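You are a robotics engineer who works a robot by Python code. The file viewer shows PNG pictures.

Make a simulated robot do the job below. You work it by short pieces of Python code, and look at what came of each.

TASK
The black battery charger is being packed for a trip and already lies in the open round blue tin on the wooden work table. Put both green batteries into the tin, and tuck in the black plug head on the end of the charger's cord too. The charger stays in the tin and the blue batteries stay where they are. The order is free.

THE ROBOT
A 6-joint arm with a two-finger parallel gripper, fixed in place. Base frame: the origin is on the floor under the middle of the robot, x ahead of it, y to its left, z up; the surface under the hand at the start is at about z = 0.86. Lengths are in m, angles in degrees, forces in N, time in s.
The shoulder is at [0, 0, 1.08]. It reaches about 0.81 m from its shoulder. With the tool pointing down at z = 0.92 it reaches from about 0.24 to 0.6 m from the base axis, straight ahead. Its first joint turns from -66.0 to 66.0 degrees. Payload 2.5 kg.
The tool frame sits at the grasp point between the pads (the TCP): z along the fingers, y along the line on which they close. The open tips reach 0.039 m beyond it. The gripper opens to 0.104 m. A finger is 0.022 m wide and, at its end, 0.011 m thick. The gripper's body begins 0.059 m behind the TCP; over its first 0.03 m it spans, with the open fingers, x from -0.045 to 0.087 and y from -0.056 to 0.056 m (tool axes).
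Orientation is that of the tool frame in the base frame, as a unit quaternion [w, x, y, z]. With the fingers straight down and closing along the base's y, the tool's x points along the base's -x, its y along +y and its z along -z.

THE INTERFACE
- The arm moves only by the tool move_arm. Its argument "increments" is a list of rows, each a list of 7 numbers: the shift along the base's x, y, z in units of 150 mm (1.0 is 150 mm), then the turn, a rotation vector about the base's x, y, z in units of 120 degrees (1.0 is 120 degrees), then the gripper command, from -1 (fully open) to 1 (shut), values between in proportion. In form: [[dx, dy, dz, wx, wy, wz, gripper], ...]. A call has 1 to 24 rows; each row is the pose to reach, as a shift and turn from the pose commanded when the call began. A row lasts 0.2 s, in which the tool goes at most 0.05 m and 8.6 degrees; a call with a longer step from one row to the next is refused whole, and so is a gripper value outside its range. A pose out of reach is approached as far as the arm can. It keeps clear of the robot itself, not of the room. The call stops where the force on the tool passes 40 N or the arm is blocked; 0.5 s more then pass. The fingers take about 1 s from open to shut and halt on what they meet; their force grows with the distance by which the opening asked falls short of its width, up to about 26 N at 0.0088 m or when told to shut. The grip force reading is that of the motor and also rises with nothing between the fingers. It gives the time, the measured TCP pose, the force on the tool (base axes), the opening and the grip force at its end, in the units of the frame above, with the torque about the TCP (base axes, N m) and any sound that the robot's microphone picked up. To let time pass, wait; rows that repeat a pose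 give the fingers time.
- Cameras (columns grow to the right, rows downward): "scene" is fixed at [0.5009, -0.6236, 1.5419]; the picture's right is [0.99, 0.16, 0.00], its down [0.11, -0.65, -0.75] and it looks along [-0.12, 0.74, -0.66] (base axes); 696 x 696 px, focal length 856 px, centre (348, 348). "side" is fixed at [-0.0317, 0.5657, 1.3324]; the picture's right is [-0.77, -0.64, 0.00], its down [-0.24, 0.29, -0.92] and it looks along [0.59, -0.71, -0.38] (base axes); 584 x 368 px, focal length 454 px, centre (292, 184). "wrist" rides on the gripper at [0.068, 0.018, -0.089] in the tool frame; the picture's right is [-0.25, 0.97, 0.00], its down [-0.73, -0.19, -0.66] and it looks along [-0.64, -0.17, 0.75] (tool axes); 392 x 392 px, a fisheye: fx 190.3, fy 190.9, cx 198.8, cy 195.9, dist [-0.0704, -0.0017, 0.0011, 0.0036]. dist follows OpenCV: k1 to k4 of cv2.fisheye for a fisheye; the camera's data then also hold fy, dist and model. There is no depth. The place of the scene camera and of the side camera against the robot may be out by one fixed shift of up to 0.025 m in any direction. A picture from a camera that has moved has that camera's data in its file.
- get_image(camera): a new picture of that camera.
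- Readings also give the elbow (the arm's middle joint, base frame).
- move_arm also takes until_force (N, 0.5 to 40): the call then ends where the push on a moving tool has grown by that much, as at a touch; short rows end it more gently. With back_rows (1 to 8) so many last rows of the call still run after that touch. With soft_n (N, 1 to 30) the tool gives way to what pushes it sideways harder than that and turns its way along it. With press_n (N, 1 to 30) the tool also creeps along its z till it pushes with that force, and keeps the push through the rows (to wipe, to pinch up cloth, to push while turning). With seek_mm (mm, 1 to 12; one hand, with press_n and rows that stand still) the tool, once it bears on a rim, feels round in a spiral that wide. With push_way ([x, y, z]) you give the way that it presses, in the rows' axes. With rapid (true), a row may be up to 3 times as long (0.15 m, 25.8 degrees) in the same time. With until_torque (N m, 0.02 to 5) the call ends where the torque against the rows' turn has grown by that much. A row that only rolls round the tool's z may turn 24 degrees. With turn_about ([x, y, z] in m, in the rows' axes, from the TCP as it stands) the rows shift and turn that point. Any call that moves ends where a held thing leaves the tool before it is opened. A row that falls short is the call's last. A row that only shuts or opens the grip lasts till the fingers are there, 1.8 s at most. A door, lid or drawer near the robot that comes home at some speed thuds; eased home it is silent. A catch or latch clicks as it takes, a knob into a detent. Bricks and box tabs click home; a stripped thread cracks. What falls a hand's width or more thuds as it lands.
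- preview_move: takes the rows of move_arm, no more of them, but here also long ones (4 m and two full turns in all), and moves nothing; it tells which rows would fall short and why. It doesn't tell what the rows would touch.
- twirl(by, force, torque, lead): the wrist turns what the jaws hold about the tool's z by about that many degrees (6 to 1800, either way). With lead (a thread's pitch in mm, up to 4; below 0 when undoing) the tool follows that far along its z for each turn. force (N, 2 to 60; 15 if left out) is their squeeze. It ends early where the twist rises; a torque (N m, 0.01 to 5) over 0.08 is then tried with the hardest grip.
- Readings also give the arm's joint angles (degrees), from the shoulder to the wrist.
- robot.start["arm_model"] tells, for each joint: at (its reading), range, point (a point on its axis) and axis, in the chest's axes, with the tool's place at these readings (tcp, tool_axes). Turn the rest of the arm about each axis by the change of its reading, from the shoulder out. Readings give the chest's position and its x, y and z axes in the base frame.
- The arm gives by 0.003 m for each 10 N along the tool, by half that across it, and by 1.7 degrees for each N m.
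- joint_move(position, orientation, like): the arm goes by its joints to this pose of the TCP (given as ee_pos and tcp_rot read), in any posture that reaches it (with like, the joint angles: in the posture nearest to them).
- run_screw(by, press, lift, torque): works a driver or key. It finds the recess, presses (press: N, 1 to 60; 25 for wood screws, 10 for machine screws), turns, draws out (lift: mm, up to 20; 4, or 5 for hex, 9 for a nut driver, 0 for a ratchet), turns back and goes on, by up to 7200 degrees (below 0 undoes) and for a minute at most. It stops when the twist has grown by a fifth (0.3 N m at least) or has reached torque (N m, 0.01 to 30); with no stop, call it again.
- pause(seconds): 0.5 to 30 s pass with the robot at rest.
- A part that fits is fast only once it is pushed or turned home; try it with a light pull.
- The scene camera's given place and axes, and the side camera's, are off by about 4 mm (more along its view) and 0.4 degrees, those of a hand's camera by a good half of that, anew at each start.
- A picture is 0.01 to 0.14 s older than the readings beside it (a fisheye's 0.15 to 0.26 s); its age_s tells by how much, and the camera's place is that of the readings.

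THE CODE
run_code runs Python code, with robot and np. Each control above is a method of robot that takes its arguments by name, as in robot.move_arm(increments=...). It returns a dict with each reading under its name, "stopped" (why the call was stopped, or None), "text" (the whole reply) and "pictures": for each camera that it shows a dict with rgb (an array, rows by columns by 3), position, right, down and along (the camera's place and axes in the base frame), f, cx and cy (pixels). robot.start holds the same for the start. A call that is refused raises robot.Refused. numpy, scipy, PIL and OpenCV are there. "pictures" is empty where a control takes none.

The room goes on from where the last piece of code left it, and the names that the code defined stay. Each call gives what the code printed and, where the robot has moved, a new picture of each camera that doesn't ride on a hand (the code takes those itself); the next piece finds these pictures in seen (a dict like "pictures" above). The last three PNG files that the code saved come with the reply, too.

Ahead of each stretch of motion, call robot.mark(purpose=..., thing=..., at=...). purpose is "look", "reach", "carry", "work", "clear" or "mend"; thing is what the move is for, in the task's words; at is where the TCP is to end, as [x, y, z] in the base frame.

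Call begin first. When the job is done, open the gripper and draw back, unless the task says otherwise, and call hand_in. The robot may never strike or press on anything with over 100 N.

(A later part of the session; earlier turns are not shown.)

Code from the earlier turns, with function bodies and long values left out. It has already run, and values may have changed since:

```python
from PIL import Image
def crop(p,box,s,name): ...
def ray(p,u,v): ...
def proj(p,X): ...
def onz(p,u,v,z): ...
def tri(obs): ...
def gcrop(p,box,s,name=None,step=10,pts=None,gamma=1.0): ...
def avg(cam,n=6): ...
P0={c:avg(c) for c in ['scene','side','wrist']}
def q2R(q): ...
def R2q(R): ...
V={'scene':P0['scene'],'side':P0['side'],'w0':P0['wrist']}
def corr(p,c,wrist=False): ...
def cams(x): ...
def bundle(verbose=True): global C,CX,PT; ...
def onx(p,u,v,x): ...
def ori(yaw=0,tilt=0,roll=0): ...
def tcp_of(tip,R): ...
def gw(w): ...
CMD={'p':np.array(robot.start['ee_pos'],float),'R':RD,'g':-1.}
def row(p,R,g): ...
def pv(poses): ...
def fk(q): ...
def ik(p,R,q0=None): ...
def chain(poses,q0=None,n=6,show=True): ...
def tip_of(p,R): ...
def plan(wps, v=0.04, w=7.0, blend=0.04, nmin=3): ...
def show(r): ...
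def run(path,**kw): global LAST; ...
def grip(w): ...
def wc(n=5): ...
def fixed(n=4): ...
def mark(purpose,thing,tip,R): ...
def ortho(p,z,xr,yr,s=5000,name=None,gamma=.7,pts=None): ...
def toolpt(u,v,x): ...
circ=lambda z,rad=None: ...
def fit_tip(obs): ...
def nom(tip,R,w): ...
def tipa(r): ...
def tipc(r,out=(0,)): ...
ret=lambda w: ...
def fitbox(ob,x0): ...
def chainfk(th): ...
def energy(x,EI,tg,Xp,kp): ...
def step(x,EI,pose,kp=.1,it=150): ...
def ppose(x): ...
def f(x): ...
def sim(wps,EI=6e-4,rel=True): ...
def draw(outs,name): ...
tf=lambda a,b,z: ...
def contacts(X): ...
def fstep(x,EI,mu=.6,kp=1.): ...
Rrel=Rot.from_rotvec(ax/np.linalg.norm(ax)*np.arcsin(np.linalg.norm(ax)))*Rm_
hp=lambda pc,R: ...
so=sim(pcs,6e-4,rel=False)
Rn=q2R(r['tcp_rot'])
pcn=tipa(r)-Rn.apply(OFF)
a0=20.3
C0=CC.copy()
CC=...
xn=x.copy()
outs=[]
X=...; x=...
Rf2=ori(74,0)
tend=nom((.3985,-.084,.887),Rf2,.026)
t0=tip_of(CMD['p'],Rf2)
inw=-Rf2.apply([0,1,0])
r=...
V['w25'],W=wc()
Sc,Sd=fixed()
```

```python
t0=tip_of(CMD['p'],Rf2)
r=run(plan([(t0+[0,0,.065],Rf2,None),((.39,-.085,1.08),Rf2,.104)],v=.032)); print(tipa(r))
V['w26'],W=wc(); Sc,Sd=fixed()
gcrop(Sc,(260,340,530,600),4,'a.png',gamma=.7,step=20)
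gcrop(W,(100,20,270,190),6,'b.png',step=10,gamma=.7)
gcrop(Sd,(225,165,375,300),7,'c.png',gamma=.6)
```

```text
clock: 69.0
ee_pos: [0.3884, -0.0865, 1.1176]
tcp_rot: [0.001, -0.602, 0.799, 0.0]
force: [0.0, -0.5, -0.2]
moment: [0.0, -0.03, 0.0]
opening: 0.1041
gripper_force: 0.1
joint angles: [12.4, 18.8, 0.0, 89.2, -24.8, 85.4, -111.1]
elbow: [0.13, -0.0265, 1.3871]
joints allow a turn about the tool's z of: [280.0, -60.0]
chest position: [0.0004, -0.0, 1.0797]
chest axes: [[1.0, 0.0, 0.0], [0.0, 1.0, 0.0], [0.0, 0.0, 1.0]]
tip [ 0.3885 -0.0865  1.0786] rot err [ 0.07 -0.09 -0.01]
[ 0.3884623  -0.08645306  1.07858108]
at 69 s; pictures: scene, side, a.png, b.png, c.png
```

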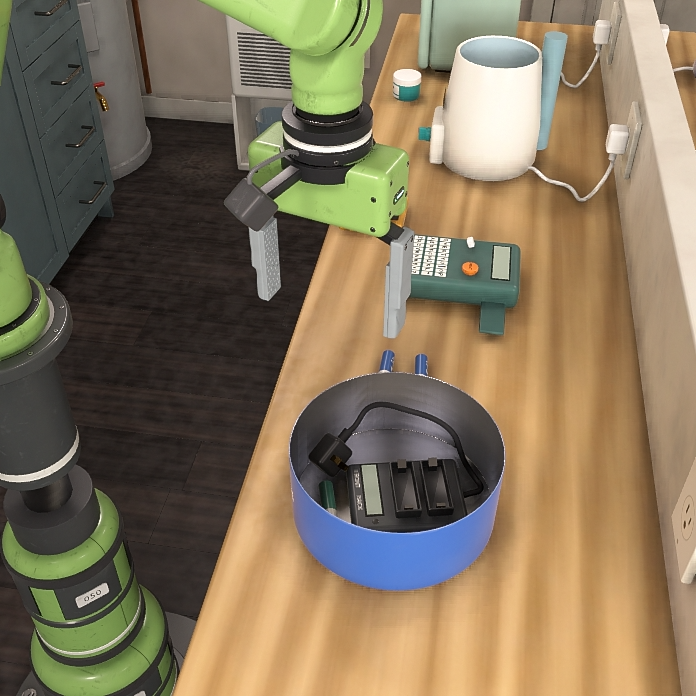

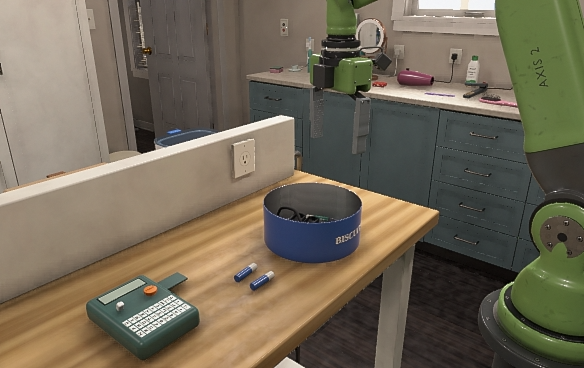

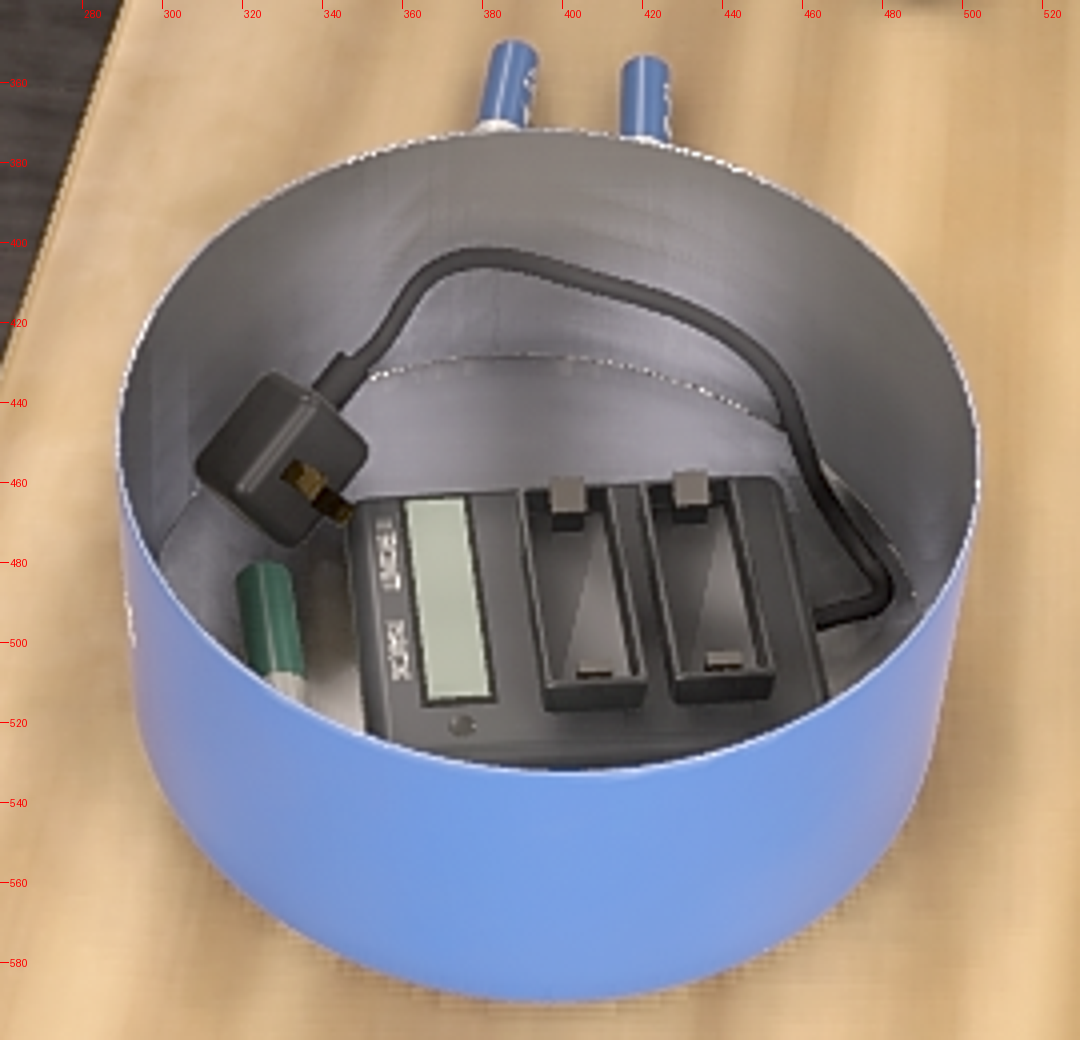

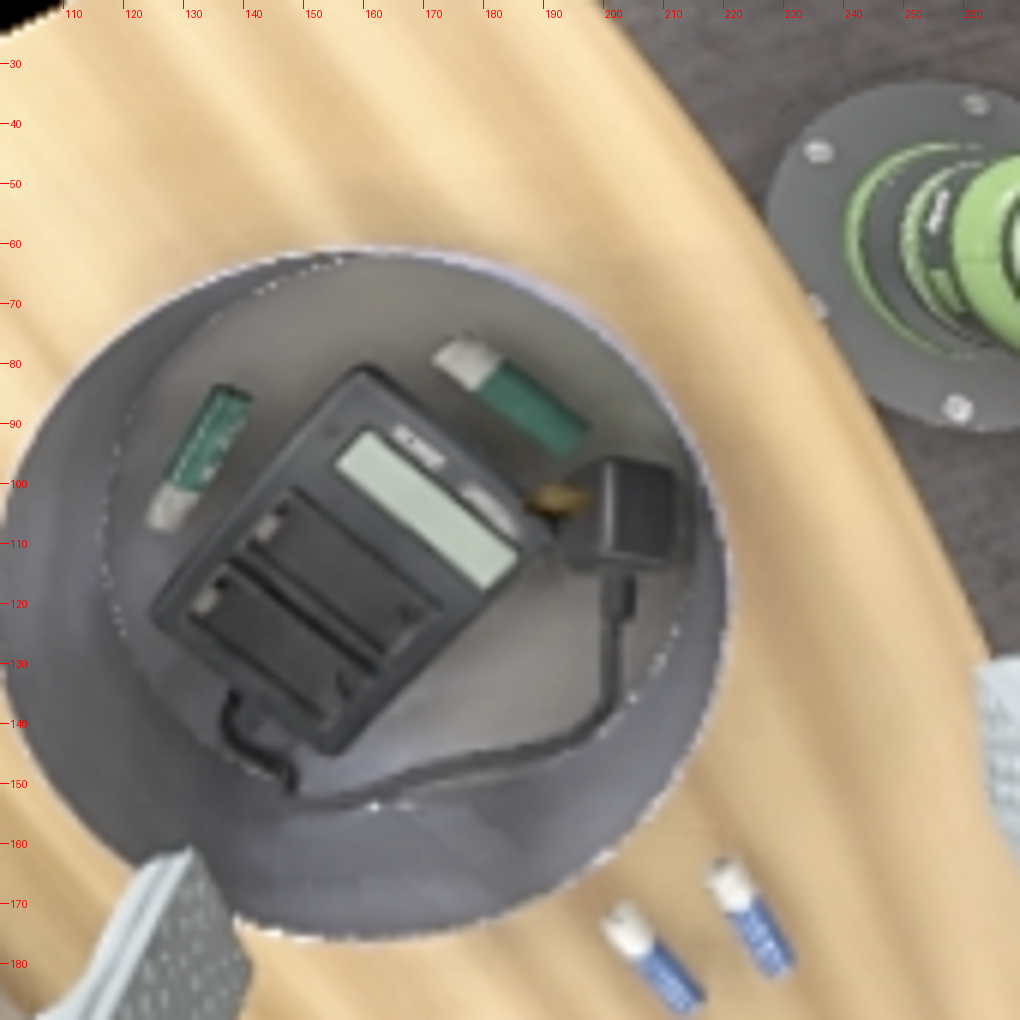

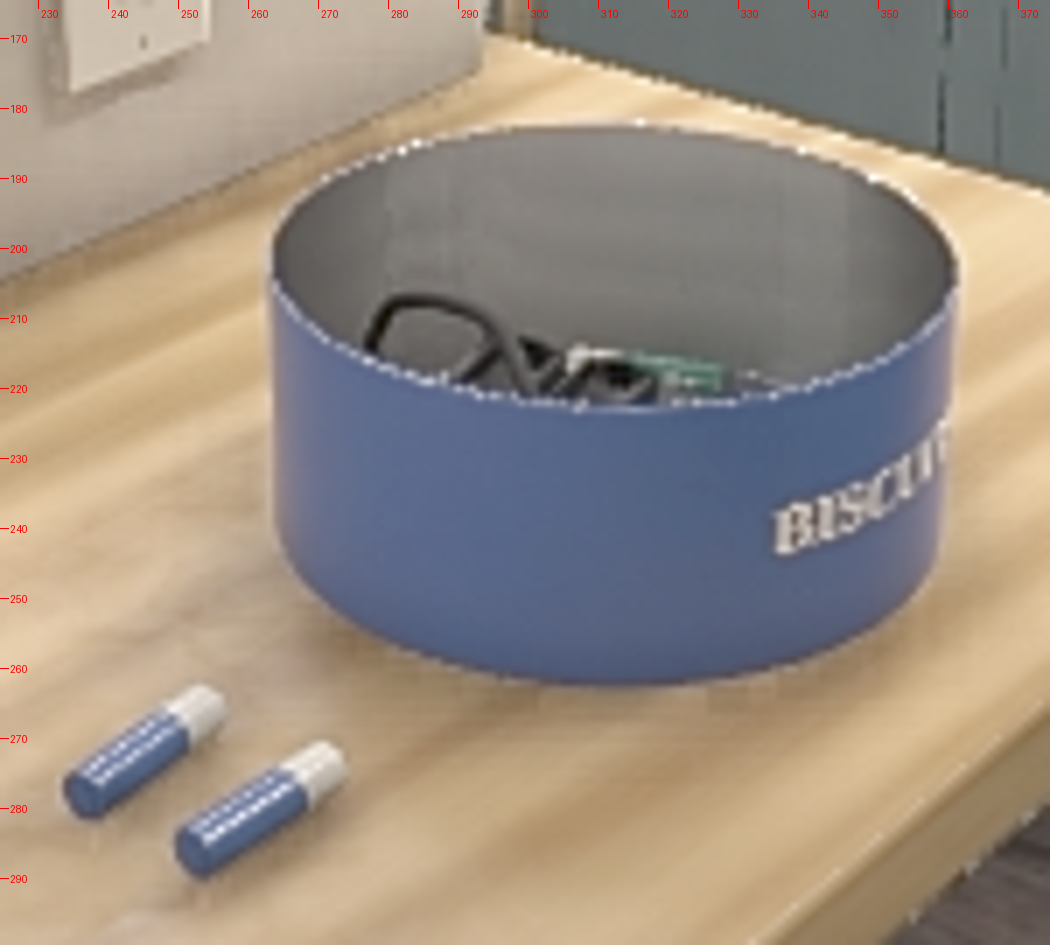

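```python
print('plug',tri([(Sc,330,454),(W,202.5,105.5)]))
for uv,wv in[((380,404),(196,141)),((425,415),(170,149.5)),((445,425),(157,153))]: print('cord',tri([(Sc,*uv),(W,*wv)]))
print('cord/side',tri([(Sc,435,419),(Sd,285,207.3)]))
rr=robot.pause(seconds=2); Sc2,Sd2=fixed()
df=lambda a,b:np.abs(a['rgb'].astype(int)-b['rgb']).max(2)
print('changed px in tin',(df(Sc,Sc2)[370:540,285:510]>25).sum())
Image.fromarray(np.clip(df(P0['scene'],Sc2)*3,0,255).astype(np.uint8)).save('a.png')
```

```text
plug (array([ 0.38578512, -0.07521966,  0.88782518]), [0.0008, 0.0008])
cord (array([ 0.42596405, -0.03191257,  0.91946575]), [0.0027, 0.0027])
cord (array([ 0.47183366, -0.04128934,  0.92036878]), [0.003, 0.003])
cord (array([ 0.49370953, -0.04906186,  0.91957662]), [0.0012, 0.0012])
cord/side (array([ 0.484654  , -0.05685008,  0.93575916]), [0.0003, 0.0003])
changed px in tin 0
at 71 s; pictures: scene, side, a.png
```

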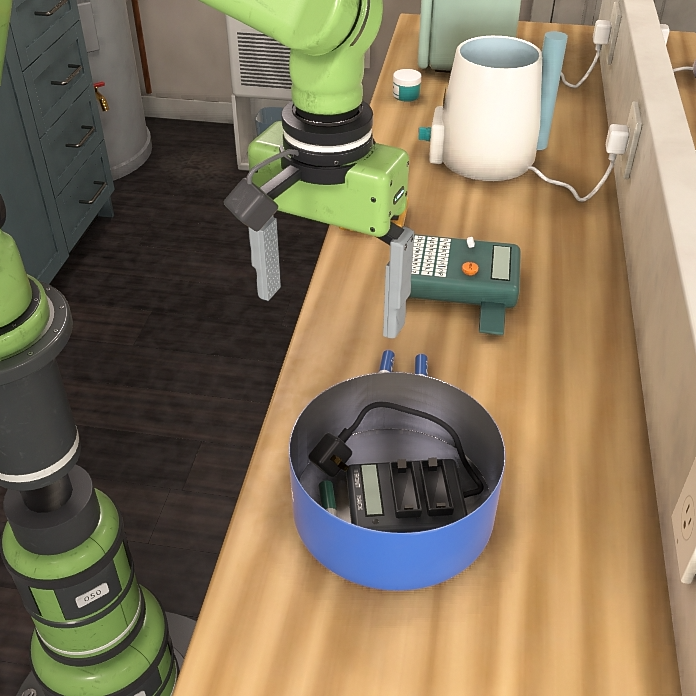

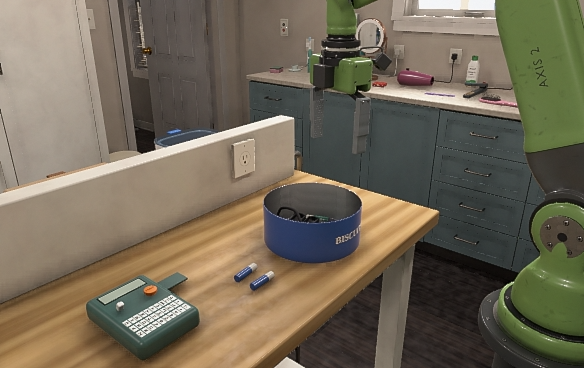

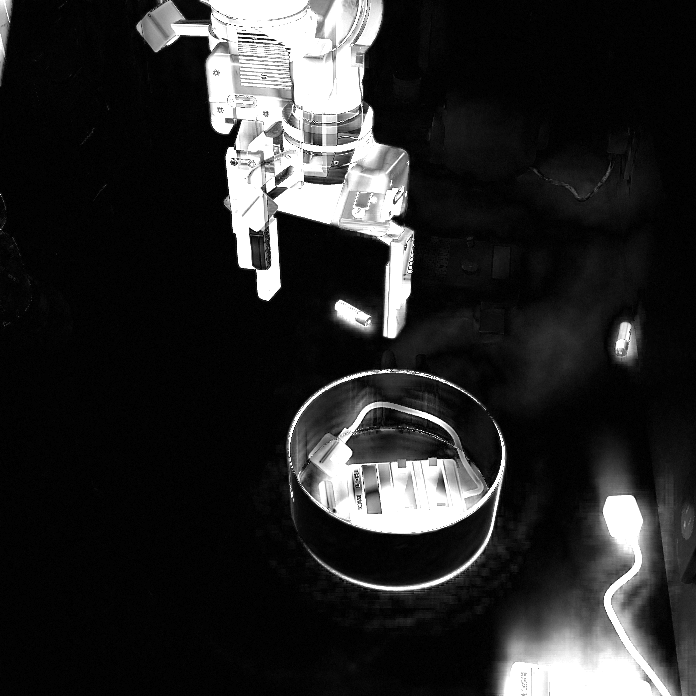

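Request:
hand_in()

```text
Handed in.
```

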